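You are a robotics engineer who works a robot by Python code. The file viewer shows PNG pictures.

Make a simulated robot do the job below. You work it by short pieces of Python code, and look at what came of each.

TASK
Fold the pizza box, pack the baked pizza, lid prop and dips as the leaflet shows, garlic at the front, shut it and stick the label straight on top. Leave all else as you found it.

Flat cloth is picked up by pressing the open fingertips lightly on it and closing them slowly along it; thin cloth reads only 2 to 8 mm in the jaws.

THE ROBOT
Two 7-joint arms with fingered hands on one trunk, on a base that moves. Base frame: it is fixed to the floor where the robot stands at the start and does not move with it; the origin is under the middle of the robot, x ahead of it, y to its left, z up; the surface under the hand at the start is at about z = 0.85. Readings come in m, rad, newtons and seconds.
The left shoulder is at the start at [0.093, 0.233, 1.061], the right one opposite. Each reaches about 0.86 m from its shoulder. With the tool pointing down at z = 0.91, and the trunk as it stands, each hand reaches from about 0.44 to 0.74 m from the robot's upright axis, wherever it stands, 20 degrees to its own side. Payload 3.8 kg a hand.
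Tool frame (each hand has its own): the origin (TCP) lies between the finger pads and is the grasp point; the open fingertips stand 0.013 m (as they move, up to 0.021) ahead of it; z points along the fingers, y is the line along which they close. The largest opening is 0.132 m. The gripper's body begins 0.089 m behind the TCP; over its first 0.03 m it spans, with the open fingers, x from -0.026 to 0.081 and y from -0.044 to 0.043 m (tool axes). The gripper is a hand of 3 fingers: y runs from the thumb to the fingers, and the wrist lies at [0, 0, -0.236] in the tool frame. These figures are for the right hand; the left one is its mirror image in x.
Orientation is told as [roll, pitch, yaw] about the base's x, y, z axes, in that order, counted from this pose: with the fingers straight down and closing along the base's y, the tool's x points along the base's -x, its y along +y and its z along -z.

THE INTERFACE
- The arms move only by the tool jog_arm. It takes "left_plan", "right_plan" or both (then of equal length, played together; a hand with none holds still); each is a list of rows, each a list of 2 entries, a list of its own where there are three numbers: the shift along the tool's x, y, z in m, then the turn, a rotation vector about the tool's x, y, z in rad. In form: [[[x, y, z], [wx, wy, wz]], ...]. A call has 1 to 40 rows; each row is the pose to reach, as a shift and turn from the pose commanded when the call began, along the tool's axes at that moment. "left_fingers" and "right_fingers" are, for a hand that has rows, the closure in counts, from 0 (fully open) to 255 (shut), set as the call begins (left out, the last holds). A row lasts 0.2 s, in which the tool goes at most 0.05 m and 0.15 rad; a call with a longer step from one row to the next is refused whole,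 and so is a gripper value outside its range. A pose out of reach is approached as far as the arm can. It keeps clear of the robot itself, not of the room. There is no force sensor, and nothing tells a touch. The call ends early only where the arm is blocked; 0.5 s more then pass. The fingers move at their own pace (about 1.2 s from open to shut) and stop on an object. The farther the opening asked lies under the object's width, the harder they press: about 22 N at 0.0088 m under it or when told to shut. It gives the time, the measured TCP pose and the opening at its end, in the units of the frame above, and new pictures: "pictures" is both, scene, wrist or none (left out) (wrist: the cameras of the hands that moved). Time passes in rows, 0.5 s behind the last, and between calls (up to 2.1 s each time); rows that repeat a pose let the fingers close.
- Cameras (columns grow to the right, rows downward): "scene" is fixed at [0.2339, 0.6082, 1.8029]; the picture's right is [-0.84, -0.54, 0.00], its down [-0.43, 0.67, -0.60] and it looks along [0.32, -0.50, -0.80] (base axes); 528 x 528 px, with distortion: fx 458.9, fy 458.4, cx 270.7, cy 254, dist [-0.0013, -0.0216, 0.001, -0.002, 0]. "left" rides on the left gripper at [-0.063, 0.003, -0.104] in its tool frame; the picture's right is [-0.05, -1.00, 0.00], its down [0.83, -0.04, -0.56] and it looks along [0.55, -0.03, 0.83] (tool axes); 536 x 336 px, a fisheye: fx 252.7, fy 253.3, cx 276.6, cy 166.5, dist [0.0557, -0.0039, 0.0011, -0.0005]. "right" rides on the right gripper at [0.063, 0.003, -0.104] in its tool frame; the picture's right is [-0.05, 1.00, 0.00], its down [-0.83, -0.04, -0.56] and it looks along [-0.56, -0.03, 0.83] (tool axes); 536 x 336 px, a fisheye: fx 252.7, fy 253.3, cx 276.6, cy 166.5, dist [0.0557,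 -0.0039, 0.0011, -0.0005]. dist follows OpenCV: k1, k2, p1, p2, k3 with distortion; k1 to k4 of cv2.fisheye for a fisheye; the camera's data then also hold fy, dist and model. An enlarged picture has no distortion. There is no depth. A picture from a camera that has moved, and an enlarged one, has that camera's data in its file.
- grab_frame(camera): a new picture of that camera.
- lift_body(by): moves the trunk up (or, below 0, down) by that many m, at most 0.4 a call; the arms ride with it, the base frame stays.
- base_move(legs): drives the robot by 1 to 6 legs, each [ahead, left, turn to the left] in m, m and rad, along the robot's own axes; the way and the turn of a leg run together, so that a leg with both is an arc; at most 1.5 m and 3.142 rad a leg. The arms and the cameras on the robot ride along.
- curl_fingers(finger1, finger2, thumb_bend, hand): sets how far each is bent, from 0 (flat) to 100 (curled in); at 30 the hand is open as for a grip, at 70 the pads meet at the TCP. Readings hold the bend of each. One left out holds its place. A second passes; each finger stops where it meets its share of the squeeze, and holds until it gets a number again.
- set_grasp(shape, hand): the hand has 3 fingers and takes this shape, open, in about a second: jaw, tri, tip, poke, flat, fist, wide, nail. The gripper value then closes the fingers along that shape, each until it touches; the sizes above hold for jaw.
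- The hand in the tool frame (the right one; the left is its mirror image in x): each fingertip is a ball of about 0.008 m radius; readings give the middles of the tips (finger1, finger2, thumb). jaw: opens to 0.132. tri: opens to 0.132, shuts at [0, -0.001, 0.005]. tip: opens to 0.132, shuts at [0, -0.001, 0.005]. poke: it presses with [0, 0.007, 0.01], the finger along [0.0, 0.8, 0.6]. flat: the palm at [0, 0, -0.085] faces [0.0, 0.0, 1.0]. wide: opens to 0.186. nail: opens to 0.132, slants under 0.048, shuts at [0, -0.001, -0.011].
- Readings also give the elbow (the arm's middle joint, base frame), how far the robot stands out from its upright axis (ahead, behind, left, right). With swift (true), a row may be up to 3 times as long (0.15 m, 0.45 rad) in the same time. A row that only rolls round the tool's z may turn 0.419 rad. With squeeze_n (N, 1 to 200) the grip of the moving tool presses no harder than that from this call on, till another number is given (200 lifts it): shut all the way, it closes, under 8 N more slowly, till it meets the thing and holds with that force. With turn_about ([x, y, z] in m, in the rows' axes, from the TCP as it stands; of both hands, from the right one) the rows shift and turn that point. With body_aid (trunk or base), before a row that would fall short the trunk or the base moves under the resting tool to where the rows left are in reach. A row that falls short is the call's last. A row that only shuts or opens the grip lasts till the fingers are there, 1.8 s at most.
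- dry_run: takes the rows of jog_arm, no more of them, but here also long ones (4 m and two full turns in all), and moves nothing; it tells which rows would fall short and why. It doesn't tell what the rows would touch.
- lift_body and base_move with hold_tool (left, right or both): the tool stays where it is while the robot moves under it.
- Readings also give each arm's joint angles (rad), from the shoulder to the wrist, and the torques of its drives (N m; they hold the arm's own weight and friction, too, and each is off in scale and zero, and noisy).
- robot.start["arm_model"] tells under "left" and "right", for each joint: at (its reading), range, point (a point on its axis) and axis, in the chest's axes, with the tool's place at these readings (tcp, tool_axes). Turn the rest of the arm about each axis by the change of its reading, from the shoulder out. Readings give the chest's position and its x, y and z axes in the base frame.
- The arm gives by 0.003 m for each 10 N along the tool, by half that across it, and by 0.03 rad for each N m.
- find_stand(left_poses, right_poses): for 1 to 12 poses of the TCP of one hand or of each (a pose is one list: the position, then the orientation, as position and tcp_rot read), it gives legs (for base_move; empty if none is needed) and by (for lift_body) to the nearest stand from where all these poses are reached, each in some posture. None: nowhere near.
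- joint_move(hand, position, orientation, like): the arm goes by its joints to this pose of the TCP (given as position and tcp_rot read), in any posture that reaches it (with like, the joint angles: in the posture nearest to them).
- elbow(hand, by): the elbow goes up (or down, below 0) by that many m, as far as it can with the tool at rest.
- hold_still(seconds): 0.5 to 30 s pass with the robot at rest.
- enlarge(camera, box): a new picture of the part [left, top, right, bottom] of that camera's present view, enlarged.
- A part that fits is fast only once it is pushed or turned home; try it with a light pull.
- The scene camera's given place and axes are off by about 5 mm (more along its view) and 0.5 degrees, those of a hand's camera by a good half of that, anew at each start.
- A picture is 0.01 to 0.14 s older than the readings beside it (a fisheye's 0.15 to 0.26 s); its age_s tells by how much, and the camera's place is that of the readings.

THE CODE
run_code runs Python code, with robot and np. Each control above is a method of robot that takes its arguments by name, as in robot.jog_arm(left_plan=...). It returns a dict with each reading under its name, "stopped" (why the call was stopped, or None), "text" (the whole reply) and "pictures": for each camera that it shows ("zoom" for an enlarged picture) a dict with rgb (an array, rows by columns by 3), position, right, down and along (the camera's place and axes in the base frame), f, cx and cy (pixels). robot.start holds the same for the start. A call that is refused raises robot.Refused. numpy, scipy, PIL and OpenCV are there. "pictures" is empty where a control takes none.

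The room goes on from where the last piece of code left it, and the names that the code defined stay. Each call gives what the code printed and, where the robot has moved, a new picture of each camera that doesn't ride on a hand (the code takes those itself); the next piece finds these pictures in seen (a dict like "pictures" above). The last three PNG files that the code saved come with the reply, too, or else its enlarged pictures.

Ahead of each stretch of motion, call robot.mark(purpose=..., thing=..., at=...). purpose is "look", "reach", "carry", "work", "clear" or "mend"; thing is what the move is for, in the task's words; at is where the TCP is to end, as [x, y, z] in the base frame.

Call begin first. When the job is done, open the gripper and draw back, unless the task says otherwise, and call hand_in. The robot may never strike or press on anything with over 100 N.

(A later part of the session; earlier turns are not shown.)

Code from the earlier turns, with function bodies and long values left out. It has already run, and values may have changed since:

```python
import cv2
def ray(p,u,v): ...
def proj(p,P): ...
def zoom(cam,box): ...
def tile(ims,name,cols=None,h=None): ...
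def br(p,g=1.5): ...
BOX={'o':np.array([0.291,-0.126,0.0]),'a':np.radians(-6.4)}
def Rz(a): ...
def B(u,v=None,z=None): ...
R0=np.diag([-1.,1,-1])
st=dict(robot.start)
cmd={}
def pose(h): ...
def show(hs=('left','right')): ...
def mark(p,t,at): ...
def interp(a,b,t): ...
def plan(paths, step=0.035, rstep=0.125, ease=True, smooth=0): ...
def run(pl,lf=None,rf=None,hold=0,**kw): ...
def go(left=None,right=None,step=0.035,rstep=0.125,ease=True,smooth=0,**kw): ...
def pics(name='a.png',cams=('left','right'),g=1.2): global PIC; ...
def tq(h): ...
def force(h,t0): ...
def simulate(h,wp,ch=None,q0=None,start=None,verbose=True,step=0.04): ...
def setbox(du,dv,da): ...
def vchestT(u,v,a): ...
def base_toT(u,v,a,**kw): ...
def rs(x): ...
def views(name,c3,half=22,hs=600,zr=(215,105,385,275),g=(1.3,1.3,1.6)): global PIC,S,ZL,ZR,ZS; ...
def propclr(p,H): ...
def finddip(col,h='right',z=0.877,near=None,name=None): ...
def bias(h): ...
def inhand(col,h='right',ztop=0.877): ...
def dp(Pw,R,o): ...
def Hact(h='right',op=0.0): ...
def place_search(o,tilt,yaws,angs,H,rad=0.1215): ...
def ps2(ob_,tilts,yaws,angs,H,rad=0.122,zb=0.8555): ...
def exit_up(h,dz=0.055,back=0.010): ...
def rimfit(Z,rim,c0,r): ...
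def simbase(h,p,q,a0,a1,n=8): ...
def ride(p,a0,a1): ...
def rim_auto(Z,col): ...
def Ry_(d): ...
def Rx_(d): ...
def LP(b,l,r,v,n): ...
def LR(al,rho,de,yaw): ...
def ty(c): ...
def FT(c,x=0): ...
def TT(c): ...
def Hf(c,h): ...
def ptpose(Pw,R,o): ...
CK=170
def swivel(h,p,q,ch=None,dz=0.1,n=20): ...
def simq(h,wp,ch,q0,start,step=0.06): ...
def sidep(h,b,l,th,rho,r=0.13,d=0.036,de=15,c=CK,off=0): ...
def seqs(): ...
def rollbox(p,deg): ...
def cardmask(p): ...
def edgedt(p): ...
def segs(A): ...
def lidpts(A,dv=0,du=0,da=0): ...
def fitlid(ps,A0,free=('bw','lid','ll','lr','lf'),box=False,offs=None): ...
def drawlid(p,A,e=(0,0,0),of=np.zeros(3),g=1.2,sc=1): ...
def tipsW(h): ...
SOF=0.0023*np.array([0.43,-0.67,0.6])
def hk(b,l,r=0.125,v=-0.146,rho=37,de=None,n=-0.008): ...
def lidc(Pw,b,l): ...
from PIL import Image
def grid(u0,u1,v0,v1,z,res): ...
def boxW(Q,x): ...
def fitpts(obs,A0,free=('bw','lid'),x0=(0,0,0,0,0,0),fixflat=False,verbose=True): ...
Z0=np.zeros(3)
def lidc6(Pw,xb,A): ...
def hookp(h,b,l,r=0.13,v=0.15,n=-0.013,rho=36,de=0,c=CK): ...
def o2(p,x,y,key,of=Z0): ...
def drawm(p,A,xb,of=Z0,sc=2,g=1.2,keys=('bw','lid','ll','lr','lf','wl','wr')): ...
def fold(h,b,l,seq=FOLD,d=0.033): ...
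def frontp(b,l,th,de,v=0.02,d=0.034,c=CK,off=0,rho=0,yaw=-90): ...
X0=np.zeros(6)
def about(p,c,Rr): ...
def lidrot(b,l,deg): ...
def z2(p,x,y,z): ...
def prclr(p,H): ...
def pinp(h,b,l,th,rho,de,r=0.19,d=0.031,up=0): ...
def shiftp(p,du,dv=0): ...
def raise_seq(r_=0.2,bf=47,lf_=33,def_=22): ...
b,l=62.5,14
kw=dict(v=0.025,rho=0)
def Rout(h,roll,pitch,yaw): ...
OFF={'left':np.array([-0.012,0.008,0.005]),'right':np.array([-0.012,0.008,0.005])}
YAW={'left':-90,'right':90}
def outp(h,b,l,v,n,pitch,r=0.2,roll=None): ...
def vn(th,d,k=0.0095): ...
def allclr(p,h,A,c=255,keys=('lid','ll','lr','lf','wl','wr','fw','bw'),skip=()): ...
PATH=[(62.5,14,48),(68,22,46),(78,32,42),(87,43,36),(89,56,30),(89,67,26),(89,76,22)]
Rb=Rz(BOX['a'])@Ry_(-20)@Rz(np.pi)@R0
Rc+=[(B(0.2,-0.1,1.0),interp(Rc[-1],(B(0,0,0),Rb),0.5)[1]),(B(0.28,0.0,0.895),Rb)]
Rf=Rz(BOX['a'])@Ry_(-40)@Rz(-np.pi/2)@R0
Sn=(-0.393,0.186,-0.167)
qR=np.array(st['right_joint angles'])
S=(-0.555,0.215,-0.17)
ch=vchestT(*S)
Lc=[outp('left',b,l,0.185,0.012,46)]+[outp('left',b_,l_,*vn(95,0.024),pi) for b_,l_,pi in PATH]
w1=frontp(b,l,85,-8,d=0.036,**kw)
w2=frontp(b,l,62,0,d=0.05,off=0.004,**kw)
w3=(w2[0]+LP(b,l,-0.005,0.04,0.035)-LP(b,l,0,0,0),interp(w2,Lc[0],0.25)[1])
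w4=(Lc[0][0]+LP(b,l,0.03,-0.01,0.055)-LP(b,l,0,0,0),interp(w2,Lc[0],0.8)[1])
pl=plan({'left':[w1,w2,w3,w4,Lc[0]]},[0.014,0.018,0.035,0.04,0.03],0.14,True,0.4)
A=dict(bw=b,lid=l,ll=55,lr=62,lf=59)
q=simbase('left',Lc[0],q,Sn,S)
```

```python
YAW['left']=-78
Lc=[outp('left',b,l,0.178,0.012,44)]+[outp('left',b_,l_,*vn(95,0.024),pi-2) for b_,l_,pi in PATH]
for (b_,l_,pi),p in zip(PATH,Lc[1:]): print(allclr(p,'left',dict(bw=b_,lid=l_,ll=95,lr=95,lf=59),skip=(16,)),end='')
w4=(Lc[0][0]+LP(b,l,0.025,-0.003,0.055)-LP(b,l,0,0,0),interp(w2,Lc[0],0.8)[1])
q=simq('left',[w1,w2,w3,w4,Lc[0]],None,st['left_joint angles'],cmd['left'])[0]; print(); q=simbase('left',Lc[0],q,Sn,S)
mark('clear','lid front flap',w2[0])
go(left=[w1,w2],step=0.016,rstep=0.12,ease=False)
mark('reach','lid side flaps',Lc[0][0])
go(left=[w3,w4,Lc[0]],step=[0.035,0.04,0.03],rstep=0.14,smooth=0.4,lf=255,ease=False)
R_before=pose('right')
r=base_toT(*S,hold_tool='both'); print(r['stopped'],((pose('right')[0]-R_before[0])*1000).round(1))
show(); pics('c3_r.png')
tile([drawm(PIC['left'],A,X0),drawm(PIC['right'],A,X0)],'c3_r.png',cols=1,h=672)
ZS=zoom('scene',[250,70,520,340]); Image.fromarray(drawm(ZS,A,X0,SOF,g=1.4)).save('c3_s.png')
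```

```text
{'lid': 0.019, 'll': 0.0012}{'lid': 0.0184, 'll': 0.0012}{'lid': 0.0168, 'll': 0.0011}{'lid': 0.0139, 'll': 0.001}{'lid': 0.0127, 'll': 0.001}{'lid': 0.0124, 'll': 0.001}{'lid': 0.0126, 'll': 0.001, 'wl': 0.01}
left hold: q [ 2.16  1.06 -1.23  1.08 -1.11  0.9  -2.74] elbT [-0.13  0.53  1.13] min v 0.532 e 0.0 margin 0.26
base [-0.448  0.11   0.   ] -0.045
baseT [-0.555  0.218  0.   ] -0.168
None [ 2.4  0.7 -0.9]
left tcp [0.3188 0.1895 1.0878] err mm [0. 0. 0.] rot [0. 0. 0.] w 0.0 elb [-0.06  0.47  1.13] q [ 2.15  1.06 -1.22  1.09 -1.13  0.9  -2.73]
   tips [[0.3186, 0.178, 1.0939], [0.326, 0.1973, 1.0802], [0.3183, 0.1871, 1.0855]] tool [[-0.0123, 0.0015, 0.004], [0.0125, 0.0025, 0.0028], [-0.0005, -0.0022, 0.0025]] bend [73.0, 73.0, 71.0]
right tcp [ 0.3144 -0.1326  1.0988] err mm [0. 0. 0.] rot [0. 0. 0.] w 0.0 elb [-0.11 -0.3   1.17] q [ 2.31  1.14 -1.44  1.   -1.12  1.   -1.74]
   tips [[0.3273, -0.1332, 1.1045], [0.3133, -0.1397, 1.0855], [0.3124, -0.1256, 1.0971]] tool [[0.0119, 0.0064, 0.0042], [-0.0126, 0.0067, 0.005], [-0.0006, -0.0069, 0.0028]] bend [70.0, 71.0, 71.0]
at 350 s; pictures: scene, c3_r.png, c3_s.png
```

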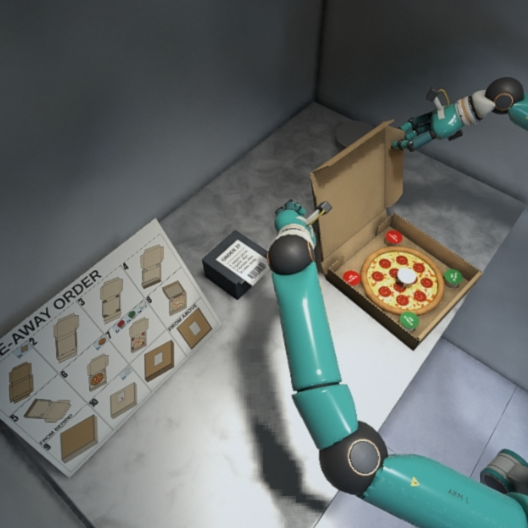

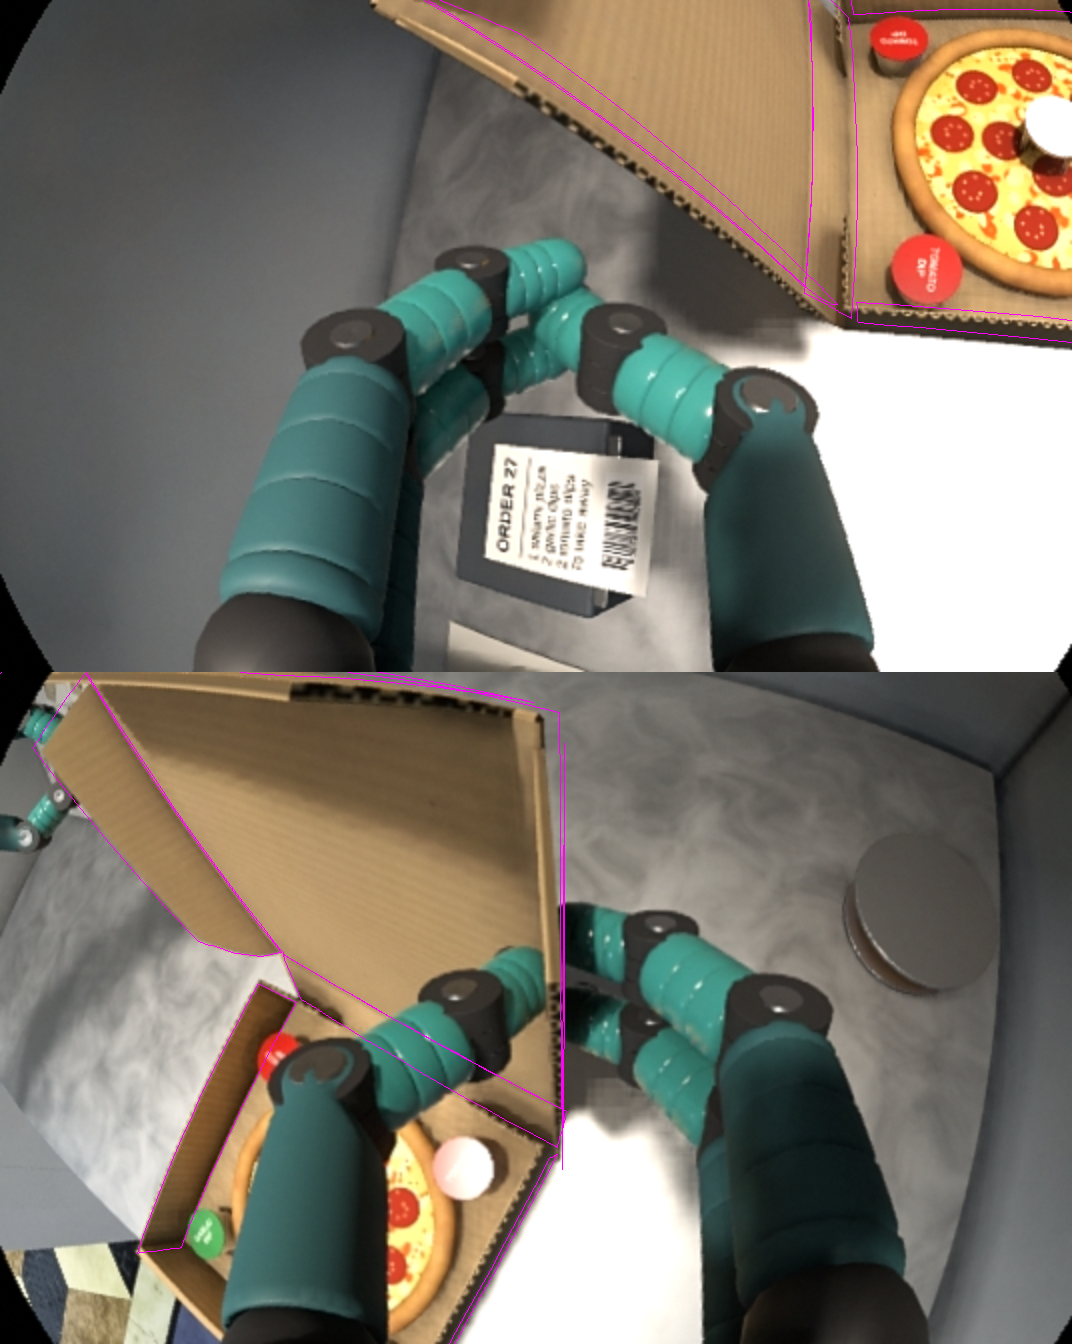

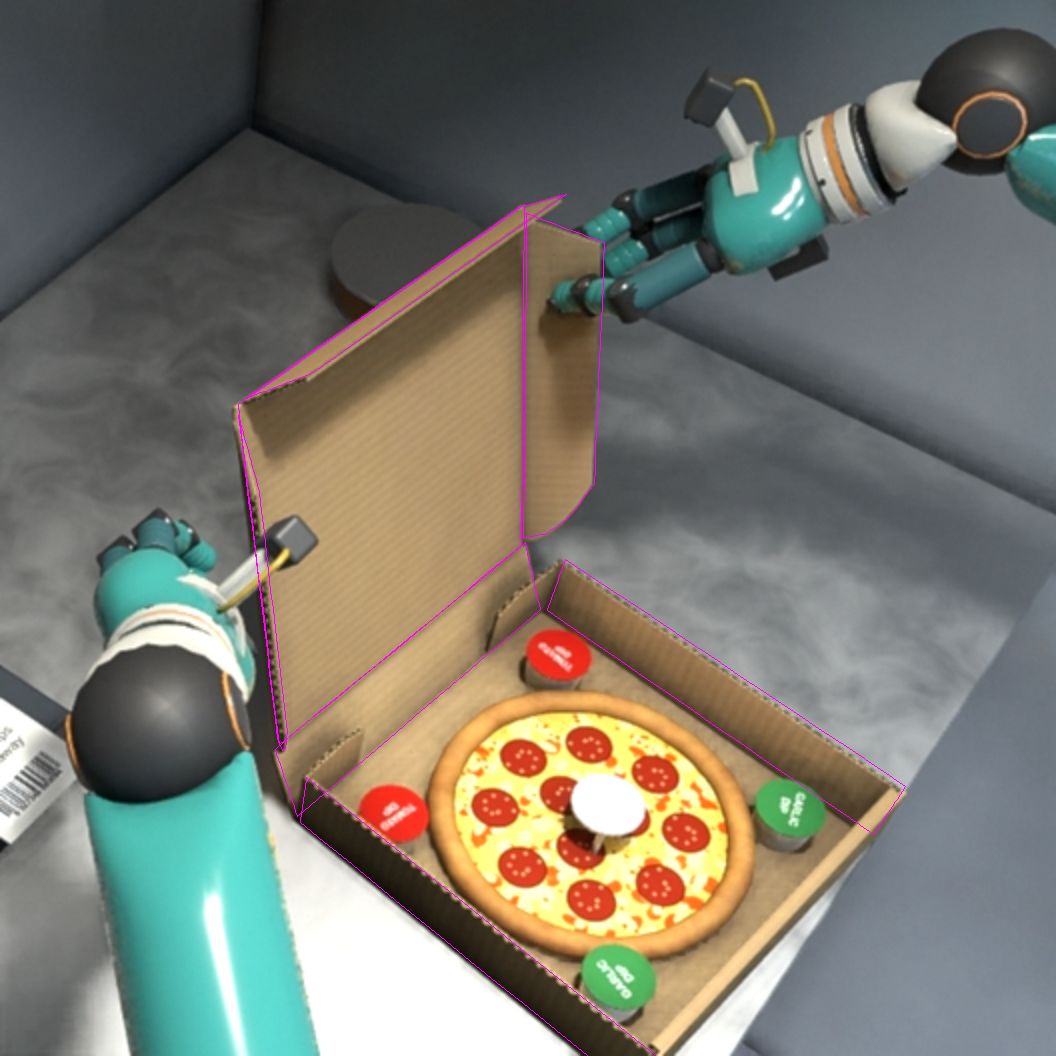

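```python
L_,R_=PIC['left'],PIC['right']
obs=[o2(L_,517,86,('ll',4)),o2(L_,374,6,('lid',2)),o2(L_,843,318,('wl',2)),o2(L_,1068,326,('wl',3))][:3]
obs+=[o2(R_,a[0],a[1]-672,k_) for a,k_ in (((42,755),('ll',4)),((538,715),('lid',1)),((551,988),('lr',4)),((261,984),('wl',2)),((139,1253),('wl',3)),((281,954),('bw',2)),((291,693),('lf',1)))]
obs+=[o2(ZS,*a,k_,SOF) for a,k_ in (((235,405),('lid',2)),((524,207),('lid',1)),((601,244),('lr',4)),((594,486),('lr',3)),((255,496),('ll',4)),((562,563),('wr',2)),((307,773),('wl',2)),((902,793),((0,-0.129,0.906),0)))]
xb,A=fitpts(obs,dict(bw=62,lid=14,lr=60,ll=55,lf=58),free=('bw','lid','lr','ll','lf'),fixflat=True)
print(lidc6(tipsW('right'),xb,A)[0].round(4)); print(lidc6(tipsW('left'),xb,A)[0].round(4))
# left flap edge as seen by the left camera, in lid coordinates at n=0.037
for px_ in ((517,86),(650,178),(760,272)):
    d_=ray(L_,px_[0]/2,px_[1]/2)[0]; o_=lidc(L_['position'],b,l); dl=lidc(np.array(L_['position'])+d_,b,l)-o_; t=(0.037-o_[2])/dl[2]; print((o_+t*dl).round(4))
```

```text
du,dv,yaw,pitch,roll,dz [-0.4  1.9  0.  -0.1 -0.  -0. ] {'bw': 61.8, 'lid': 14.8, 'lr': 62.0, 'll': 52.7, 'lf': 61.3}
[ 5.9  7.7 10.6  7.5  2.3  1.5  4.1  4.1  0.8  2.6  1.4  2.   0.6  1.9
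  1.6  1.7  4.7  3.6]
[[ 0.2083 -0.1355  0.0104]
 [ 0.1866 -0.142   0.0196]
 [ 0.1977 -0.1279  0.0231]]
[[0.1963 0.1757 0.0163]
 [0.1846 0.1951 0.0059]
 [0.188  0.1849 0.0146]]
[0.2298 0.1603 0.037 ]
[0.1919 0.1602 0.037 ]
[0.1354 0.1625 0.037 ]
at 350 s; pictures: none, as the robot has not moved
```

```python
def circ(p,pts,r=0.008,g=1.5,of=Z0):
    v=np.ascontiguousarray(br(p,g))
    for w in pts:
        a=proj(p,w+of)[0]; d=np.linalg.norm(w-np.array(p['position'])); cv2.circle(v,(int(a[0]),int(a[1])),int(r*p['f']/d),(255,0,255),1)
    return v
P,R=pose('left'); camL=P+R@[-0.063,0.003,-0.104]
Za=zoom('scene',[265,185,345,265]); Zb=zoom('right',[0,0,90,110]); Zc=zoom('left',[180,20,380,220])
tile([circ(Za,list(tipsW('left'))+[camL],of=SOF),circ(Zb,tipsW('left')),drawm(Zc,A,xb,sc=1)],'c3_t.png',h=536)
print(L_.get('age_s'),np.array(L_['position'])-camL, R.T@np.array(L_['along']))
```

```text
0.207 [0.00228077 0.00010435 0.00072061] [ 0.55370788 -0.02921668  0.83224151]
at 350 s; pictures: c3_t.png
```

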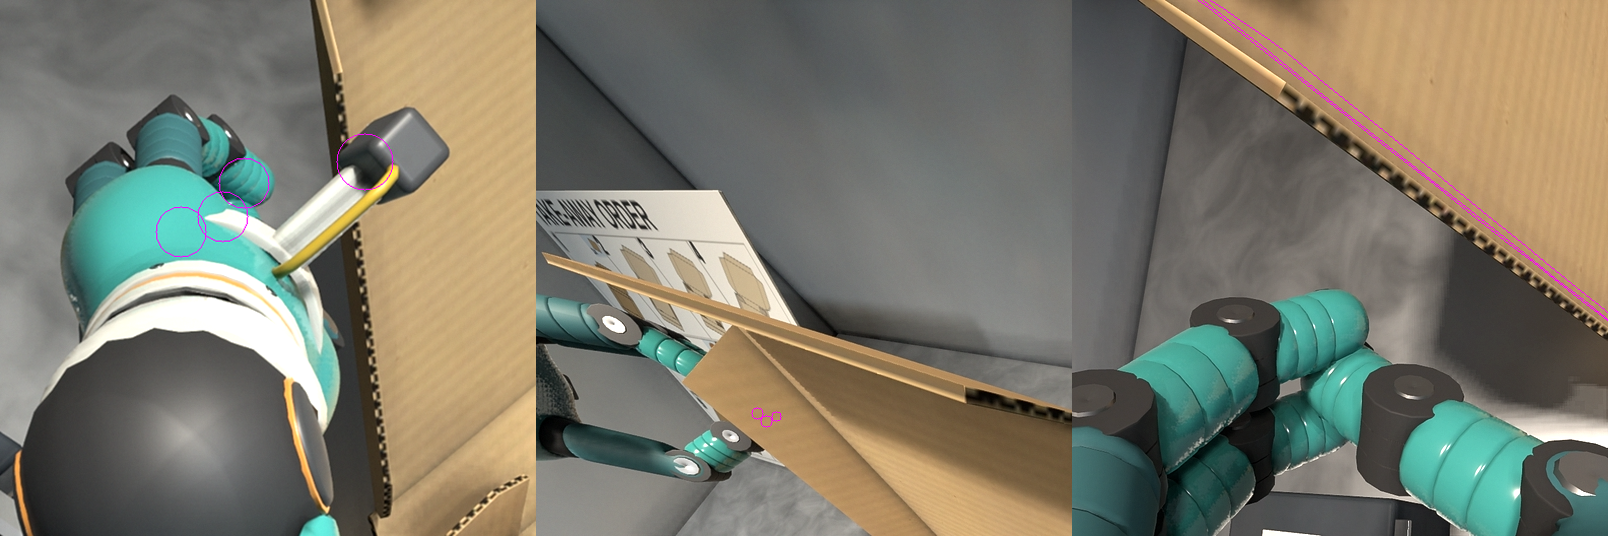

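```python
setbox(0,0.0028,0); b,l=62,14.6
OFF['left']=np.array([-0.0123,0.0015,0.004]); OFF['right']=np.array([-0.0123,0.0015,0.004])
pLc=outp('left',b,l,*vn(55,0.028,0.0095),44)
A=dict(bw=b,lid=l,ll=54,lr=61,lf=59)
P0,R0_=cmd['right']
r1=(P0-R0_[:,2]*0.036,R0_)
pRc=outp('right',b,l,*vn(61,0.028,0.0135),46); pRo=outp('right',b,l,0.175,0.022,46)
r2=(pRo[0]+LP(b,l,0.005,-0.008,0.03)-LP(b,l,0,0,0),interp(r1,pRo,0.55)[1])
plR=plan({'right':[r1,r2,pRo]},[0.02,0.03,0.03],0.145,True,0.3)
for i,a in enumerate(plR['right']): print(i,allclr(a,'right',A,c=200),allclr(a,'right',A,c=255))
simulate('right',[r1,r2,pRo,pRc])
```

```text
box T [-0.124   0.0568  0.    ] angle rel table -0.124
0 {'lr': 0.0122} {'lid': 0.0161, 'lr': -0.002}
1 {'lr': 0.0122} {'lr': -0.0021}
2 {'lr': 0.0119} {'lr': 0.0012}
3 {'lr': 0.0078} {'lr': 0.0024}
4 {'lr': 0.0049} {'lr': 0.0062}
5 {'lr': 0.0046} {'lr': 0.0113}
6 {'lr': 0.0077} {'lr': 0.0171}
7 {'lr': 0.0131} {}
8 {'lr': 0.02} {}
9 {} {}
10 {} {}
11 {} {}
12 {} {}
13 {} {}
14 {} {}
15 {} {}
   0 [ 2.34  1.21 -1.44  1.06 -1.12  1.04 -1.72] elbT [-0.29 -0.25  1.18] wrT [-0.01 -0.21  1.28] e 0.0 0.0
   1 [ 2.33  1.26 -1.5   0.97 -0.93  1.06 -0.91] elbT [-0.3  -0.26  1.17] wrT [-0.02 -0.27  1.26] e 0.0 0.0
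   2 [ 2.31  1.17 -1.57  0.83 -0.79  1.01 -0.2 ] elbT [-0.28 -0.24  1.17] wrT [ 0.01 -0.27  1.24] e 0.0 0.0
   3 [ 2.33  1.14 -1.59  0.87 -0.81  0.96 -0.14] elbT [-0.28 -0.23  1.17] wrT [ 0.01 -0.24  1.24] e 0.0 0.0
right min vT -0.268 err 0.0 margin 0.62 elb zmin 1.17
at 350 s; pictures: none, as the robot has not moved
```

```python
go(left=[pLc],step=0.016)
r1=(P0-R0_[:,2]*0.041,R0_)
plR=plan({'right':[r1,r2,pRo]},[0.02,0.03,0.03],0.145,True,0.3)
mark('reach','lid side flaps',pRc[0])
run({'right':[cmd['right']]+plR['right'][:7]},rf=205,squeeze_n=14)
show(); pics('c3_u.png')
tile([drawm(PIC['left'],A,X0),drawm(PIC['right'],A,X0)],'c3_u.png',cols=1,h=672)
ZS=zoom('scene',[250,70,520,340]); Image.fromarray(drawm(ZS,A,X0,SOF,g=1.4)).save('c3_v.png')
```

```text
left tcp [0.3173 0.1582 1.0916] err mm [-1.2  0.9 -0.9] rot [ 0.001 -0.     0.005] w 0.0 elb [-0.05  0.45  1.14] q [ 2.18  1.   -1.24  1.07 -1.16  0.88 -2.67]
   tips [[0.3178, 0.1471, 1.0984], [0.3245, 0.1661, 1.084], [0.3185, 0.1565, 1.0902]] tool [[-0.0122, 0.0025, 0.0038], [0.0125, 0.0025, 0.0028], [-0.0001, -0.0002, 0.0025]] bend [73.0, 73.0, 71.0]
right tcp [ 0.2877 -0.1797  1.1178] err mm [-1.  -0.2  1.5] rot [ 0.002 -0.001 -0.004] w 0.0258 elb [-0.14 -0.33  1.17] q [ 2.33  1.25 -1.45  1.01 -1.02  1.07 -1.21]
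   tips [[0.3005, -0.1983, 1.1096], [0.2822, -0.191, 1.0963], [0.2891, -0.1593, 1.1272]] tool [[0.0111, 0.0208, 0.0048], [-0.0127, 0.0208, 0.0054], [0.0002, -0.0221, 0.004]] bend [62.0, 62.0, 62.0]
at 354 s; pictures: scene, c3_u.png, c3_v.png
```

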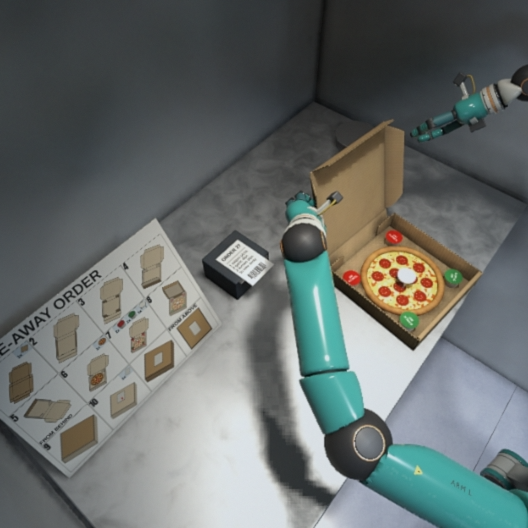

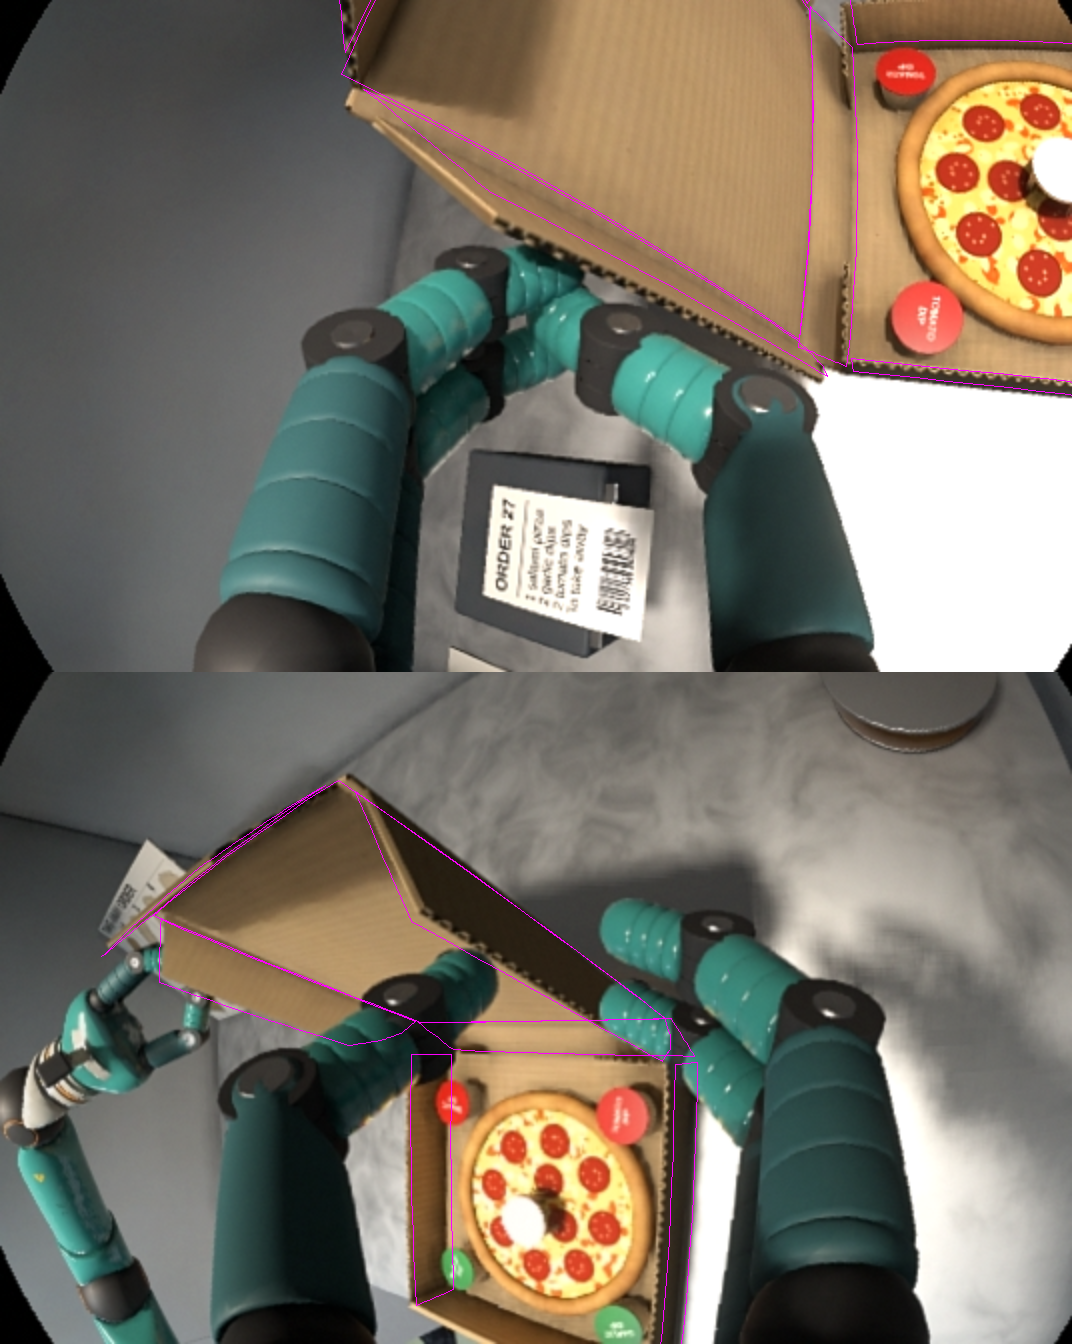

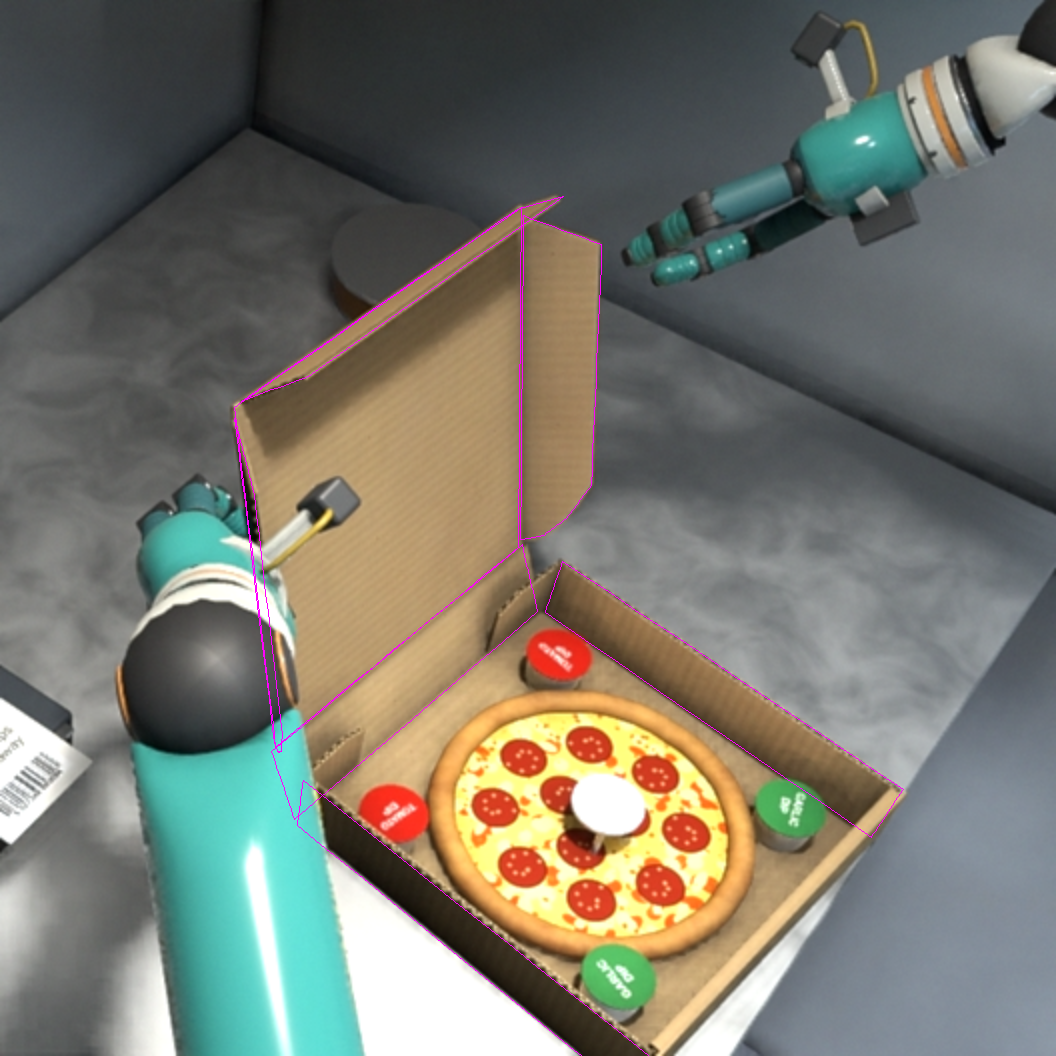

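```python
OFF['right']=np.array([-0.0123,0.005,0.0045])
pRc=outp('right',b,l,*vn(60,0.028,0.0145),46); pRo=outp('right',b,l,0.172,0.02,46)
go(right=[pRo,pRc],step=[0.03,0.014],rstep=0.145,rf=255,smooth=0.3)
show(); pics('c3_w.png')
tile([drawm(PIC['right'],A,X0)],'c3_w.png',cols=1,h=672)
print(lidc(tipsW('right'),b,l).round(4)); print(lidc(tipsW('left'),b,l).round(4)); tL0,tR0=tq('left'),tq('right')
```

```text
left tcp [0.3173 0.1582 1.0917] err mm [-1.2  0.9 -0.8] rot [ 0.001 -0.     0.005] w 0.0 elb [-0.05  0.45  1.14] q [ 2.17  1.   -1.24  1.07 -1.16  0.88 -2.67]
   tips [[0.3178, 0.1471, 1.0985], [0.3245, 0.1661, 1.0841], [0.3185, 0.1565, 1.0903]] tool [[-0.0122, 0.0025, 0.0038], [0.0125, 0.0025, 0.0028], [-0.0001, -0.0002, 0.0025]] bend [73.0, 73.0, 71.0]
right tcp [ 0.3228 -0.1618  1.1015] err mm [-1.  -0.3  0.9] rot [-0.003  0.003 -0.005] w 0.0001 elb [-0.11 -0.3   1.18] q [ 2.32  1.13 -1.57  0.85 -0.83  0.98 -0.14]
   tips [[0.328, -0.1703, 1.0933], [0.3199, -0.1485, 1.1029], [0.3258, -0.1604, 1.1026]] tool [[0.0121, 0.0022, 0.004], [-0.0131, 0.001, 0.0039], [-0.0005, -0.0029, 0.0019]] bend [72.0, 72.0, 71.0]
[[ 0.1971 -0.1703  0.0066]
 [ 0.2046 -0.1485  0.0168]
 [ 0.2056 -0.1604  0.011 ]]
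[[0.1997 0.1471 0.0178]
 [0.1873 0.1661 0.008 ]
 [0.1919 0.1565 0.0152]]
at 357 s; pictures: scene, c3_w.png
```

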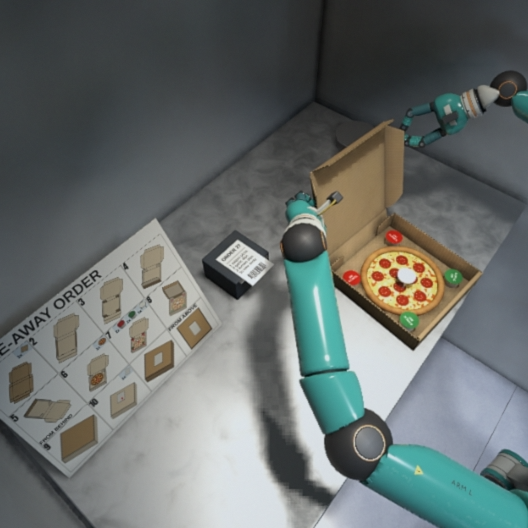

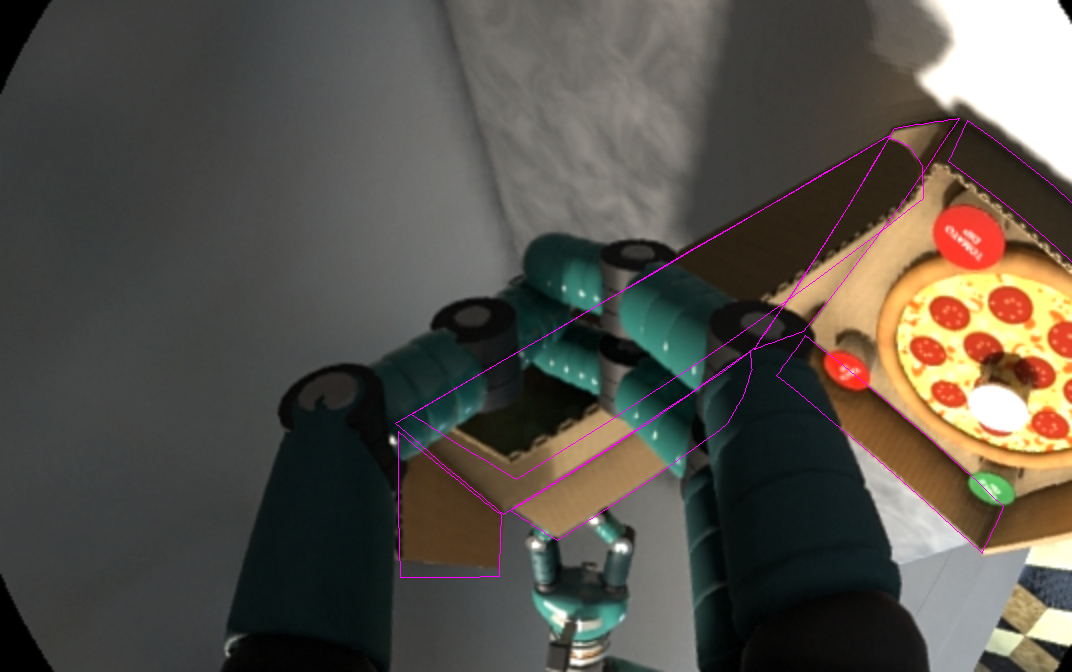

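```python
OFF['right']=np.array([-0.0131,0.001,0.004]); OFF['left']=np.array([-0.0122,0.0025,0.0038])
def both(b_,l_,v,n,pi,r=0.201): return outp('left',b_,l_,v,n,pi-2,r=r),outp('right',b_,l_,v,n,pi,r=r+0.002)
W=[both(b,l,0.137,0.0225,46),both(b,l,0.1255,0.0243,46),both(68,22,0.1255,0.0243,45)]
mark('work','lid',both(89,76,0.1255,0.0243,22)[1][0])
go(left=[w[0] for w in W],right=[w[1] for w in W],step=[0.008,0.007,0.025])
show(); pics('c3_x.png'); A=dict(bw=70,lid=20,ll=95,lr=95,lf=59)
tile([drawm(PIC['left'],A,X0),drawm(PIC['right'],A,X0)],'c3_x.png',cols=1,h=672)
ZS=zoom('scene',[270,70,540-12,328]); Image.fromarray(drawm(ZS,A,X0,SOF,g=1.4)).save('c3_y.png')
print(lidc(tipsW('right'),70,20).round(4)); print(lidc(tipsW('left'),70,20).round(4)); print(force('left',tL0),force('right',tR0))
```

```text
left tcp [0.2584 0.1399 1.0971] err mm [-0.4  3.3  0.4] rot [-0.003 -0.004  0.007] w 0.0 elb [-0.08  0.49  1.15] q [ 2.2   1.14 -1.28  1.41 -1.27  0.81 -2.39]
   tips [[0.2577, 0.1281, 1.1031], [0.2654, 0.1477, 1.0893], [0.2595, 0.1382, 1.0957]] tool [[-0.0126, 0.0009, 0.0041], [0.0125, 0.0025, 0.0028], [-0.0001, -0.0002, 0.0025]] bend [73.0, 73.0, 71.0]
right tcp [ 0.2605 -0.1435  1.1057] err mm [-1.7 -4.7  1.7] rot [-0.004 -0.003 -0.005] w 0.0001 elb [-0.16 -0.35  1.19] q [ 2.4   1.35 -1.62  1.29 -0.95  0.87  0.12]
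   tips [[0.2657, -0.152, 1.0975], [0.2576, -0.1316, 1.107], [0.2648, -0.1418, 1.1067]] tool [[0.0121, 0.0022, 0.004], [-0.0118, 0.0012, 0.0033], [-0.0003, -0.0037, 0.0029]] bend [72.0, 73.0, 71.0]
[[ 0.1943 -0.152   0.0161]
 [ 0.2038 -0.1316  0.0243]
 [ 0.2035 -0.1418  0.017 ]]
[[0.1999 0.1281 0.0241]
 [0.1862 0.1477 0.0164]
 [0.1925 0.1382 0.0223]]
[-1.1  7.2  1.4] [ -4.7 -10.3   3.2]
at 359 s; pictures: scene, c3_x.png, c3_y.png
```

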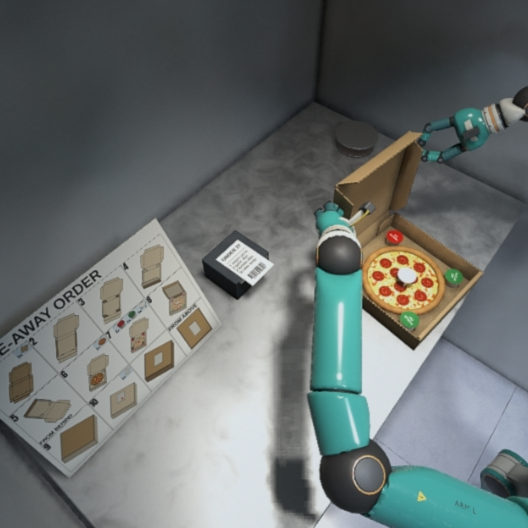

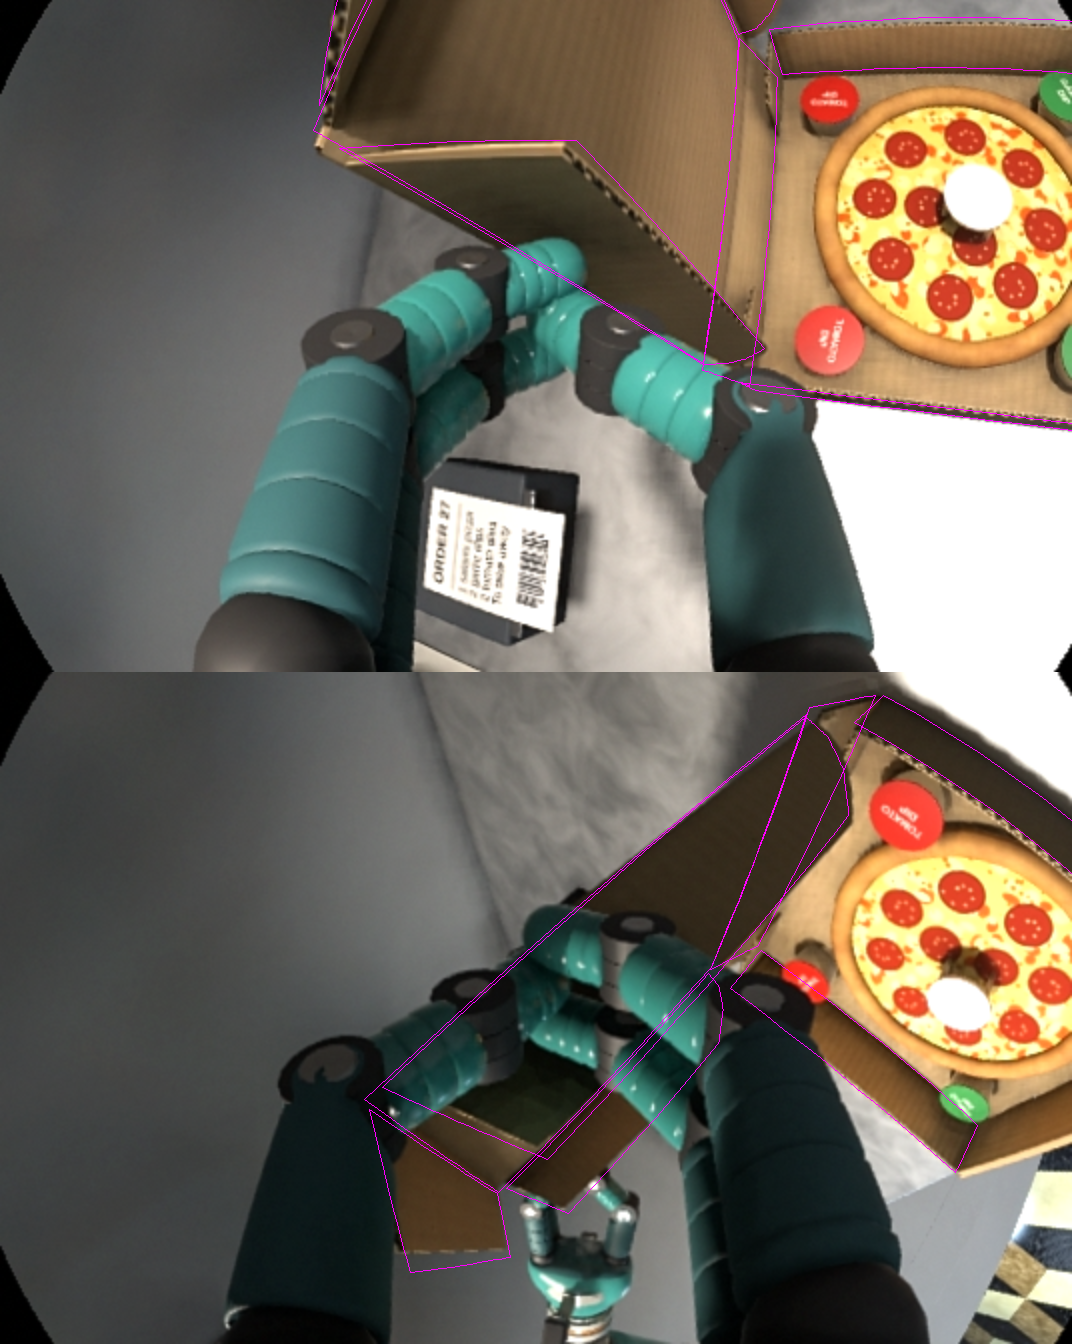

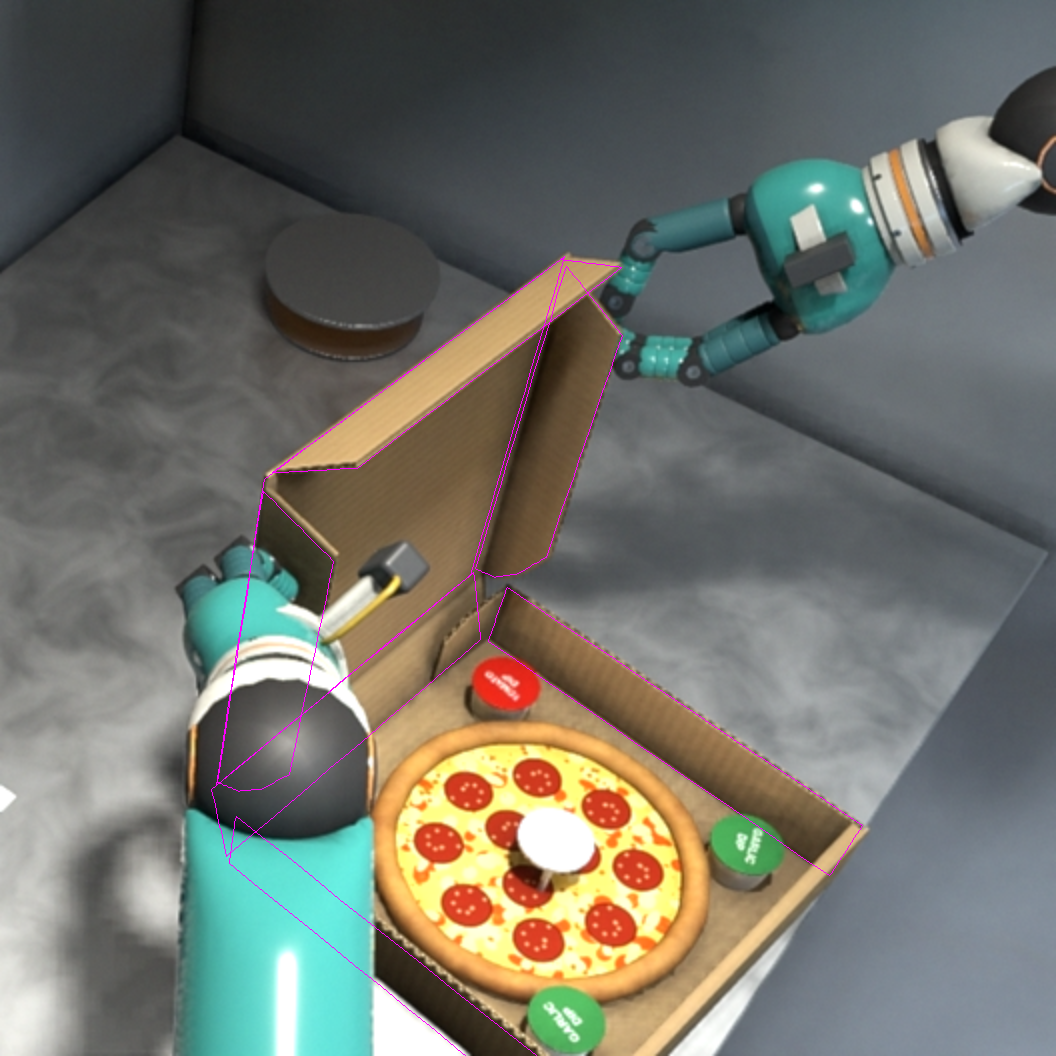

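```python
W=[both(79,31,0.125,0.0243,41),both(86,42,0.125,0.0243,36)]
go(left=[w[0] for w in W],right=[w[1] for w in W],step=0.026,smooth=0.3)
show(); pics('c3_z.png'); A=dict(bw=86,lid=42,ll=95,lr=95,lf=59)
tile([drawm(PIC['left'],A,X0),drawm(PIC['right'],A,X0)],'c3_z.png',cols=1,h=672)
ZS=zoom('scene',[310,150,510,350]); Image.fromarray(drawm(ZS,A,X0,SOF,g=1.5)).save('c4_a.png')
print(lidc(tipsW('right'),86,42).round(4)); print(lidc(tipsW('left'),86,42).round(4))
```

```text
left tcp [0.1234 0.1394 1.0431] err mm [ 1.   3.3 -0.1] rot [ 0.005 -0.     0.004] w 0.0 elb [-0.12  0.55  1.16] q [ 2.23  1.38 -1.34  1.97 -1.39  0.77 -1.95]
   tips [[0.1236, 0.1275, 1.049], [0.1291, 0.1473, 1.0344], [0.1242, 0.1377, 1.0415]] tool [[-0.0126, 0.0009, 0.0041], [0.0125, 0.0025, 0.0028], [-0.0001, -0.0002, 0.0025]] bend [73.0, 73.0, 72.0]
right tcp [ 0.1263 -0.1387  1.0496] err mm [ 0.9 -0.3  0.1] rot [ 0.001 -0.002 -0.002] w 0.0001 elb [-0.25 -0.41  1.18] q [ 2.5   1.67 -1.71  1.85 -1.06  0.88  0.42]
   tips [[0.1301, -0.1471, 1.0406], [0.1246, -0.1273, 1.053], [0.1307, -0.137, 1.0499]] tool [[0.0121, 0.0022, 0.004], [-0.0117, -0.0006, 0.0024], [-0.0003, -0.0037, 0.0029]] bend [73.0, 73.0, 71.0]
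[[ 0.19   -0.1471  0.0251]
 [ 0.2032 -0.1273  0.0218]
 [ 0.1969 -0.137   0.019 ]]
[[0.2006 0.1275 0.025 ]
 [0.1857 0.1473 0.0298]
 [0.1943 0.1377 0.0292]]
at 360 s; pictures: scene, c3_z.png, c4_a.png
```

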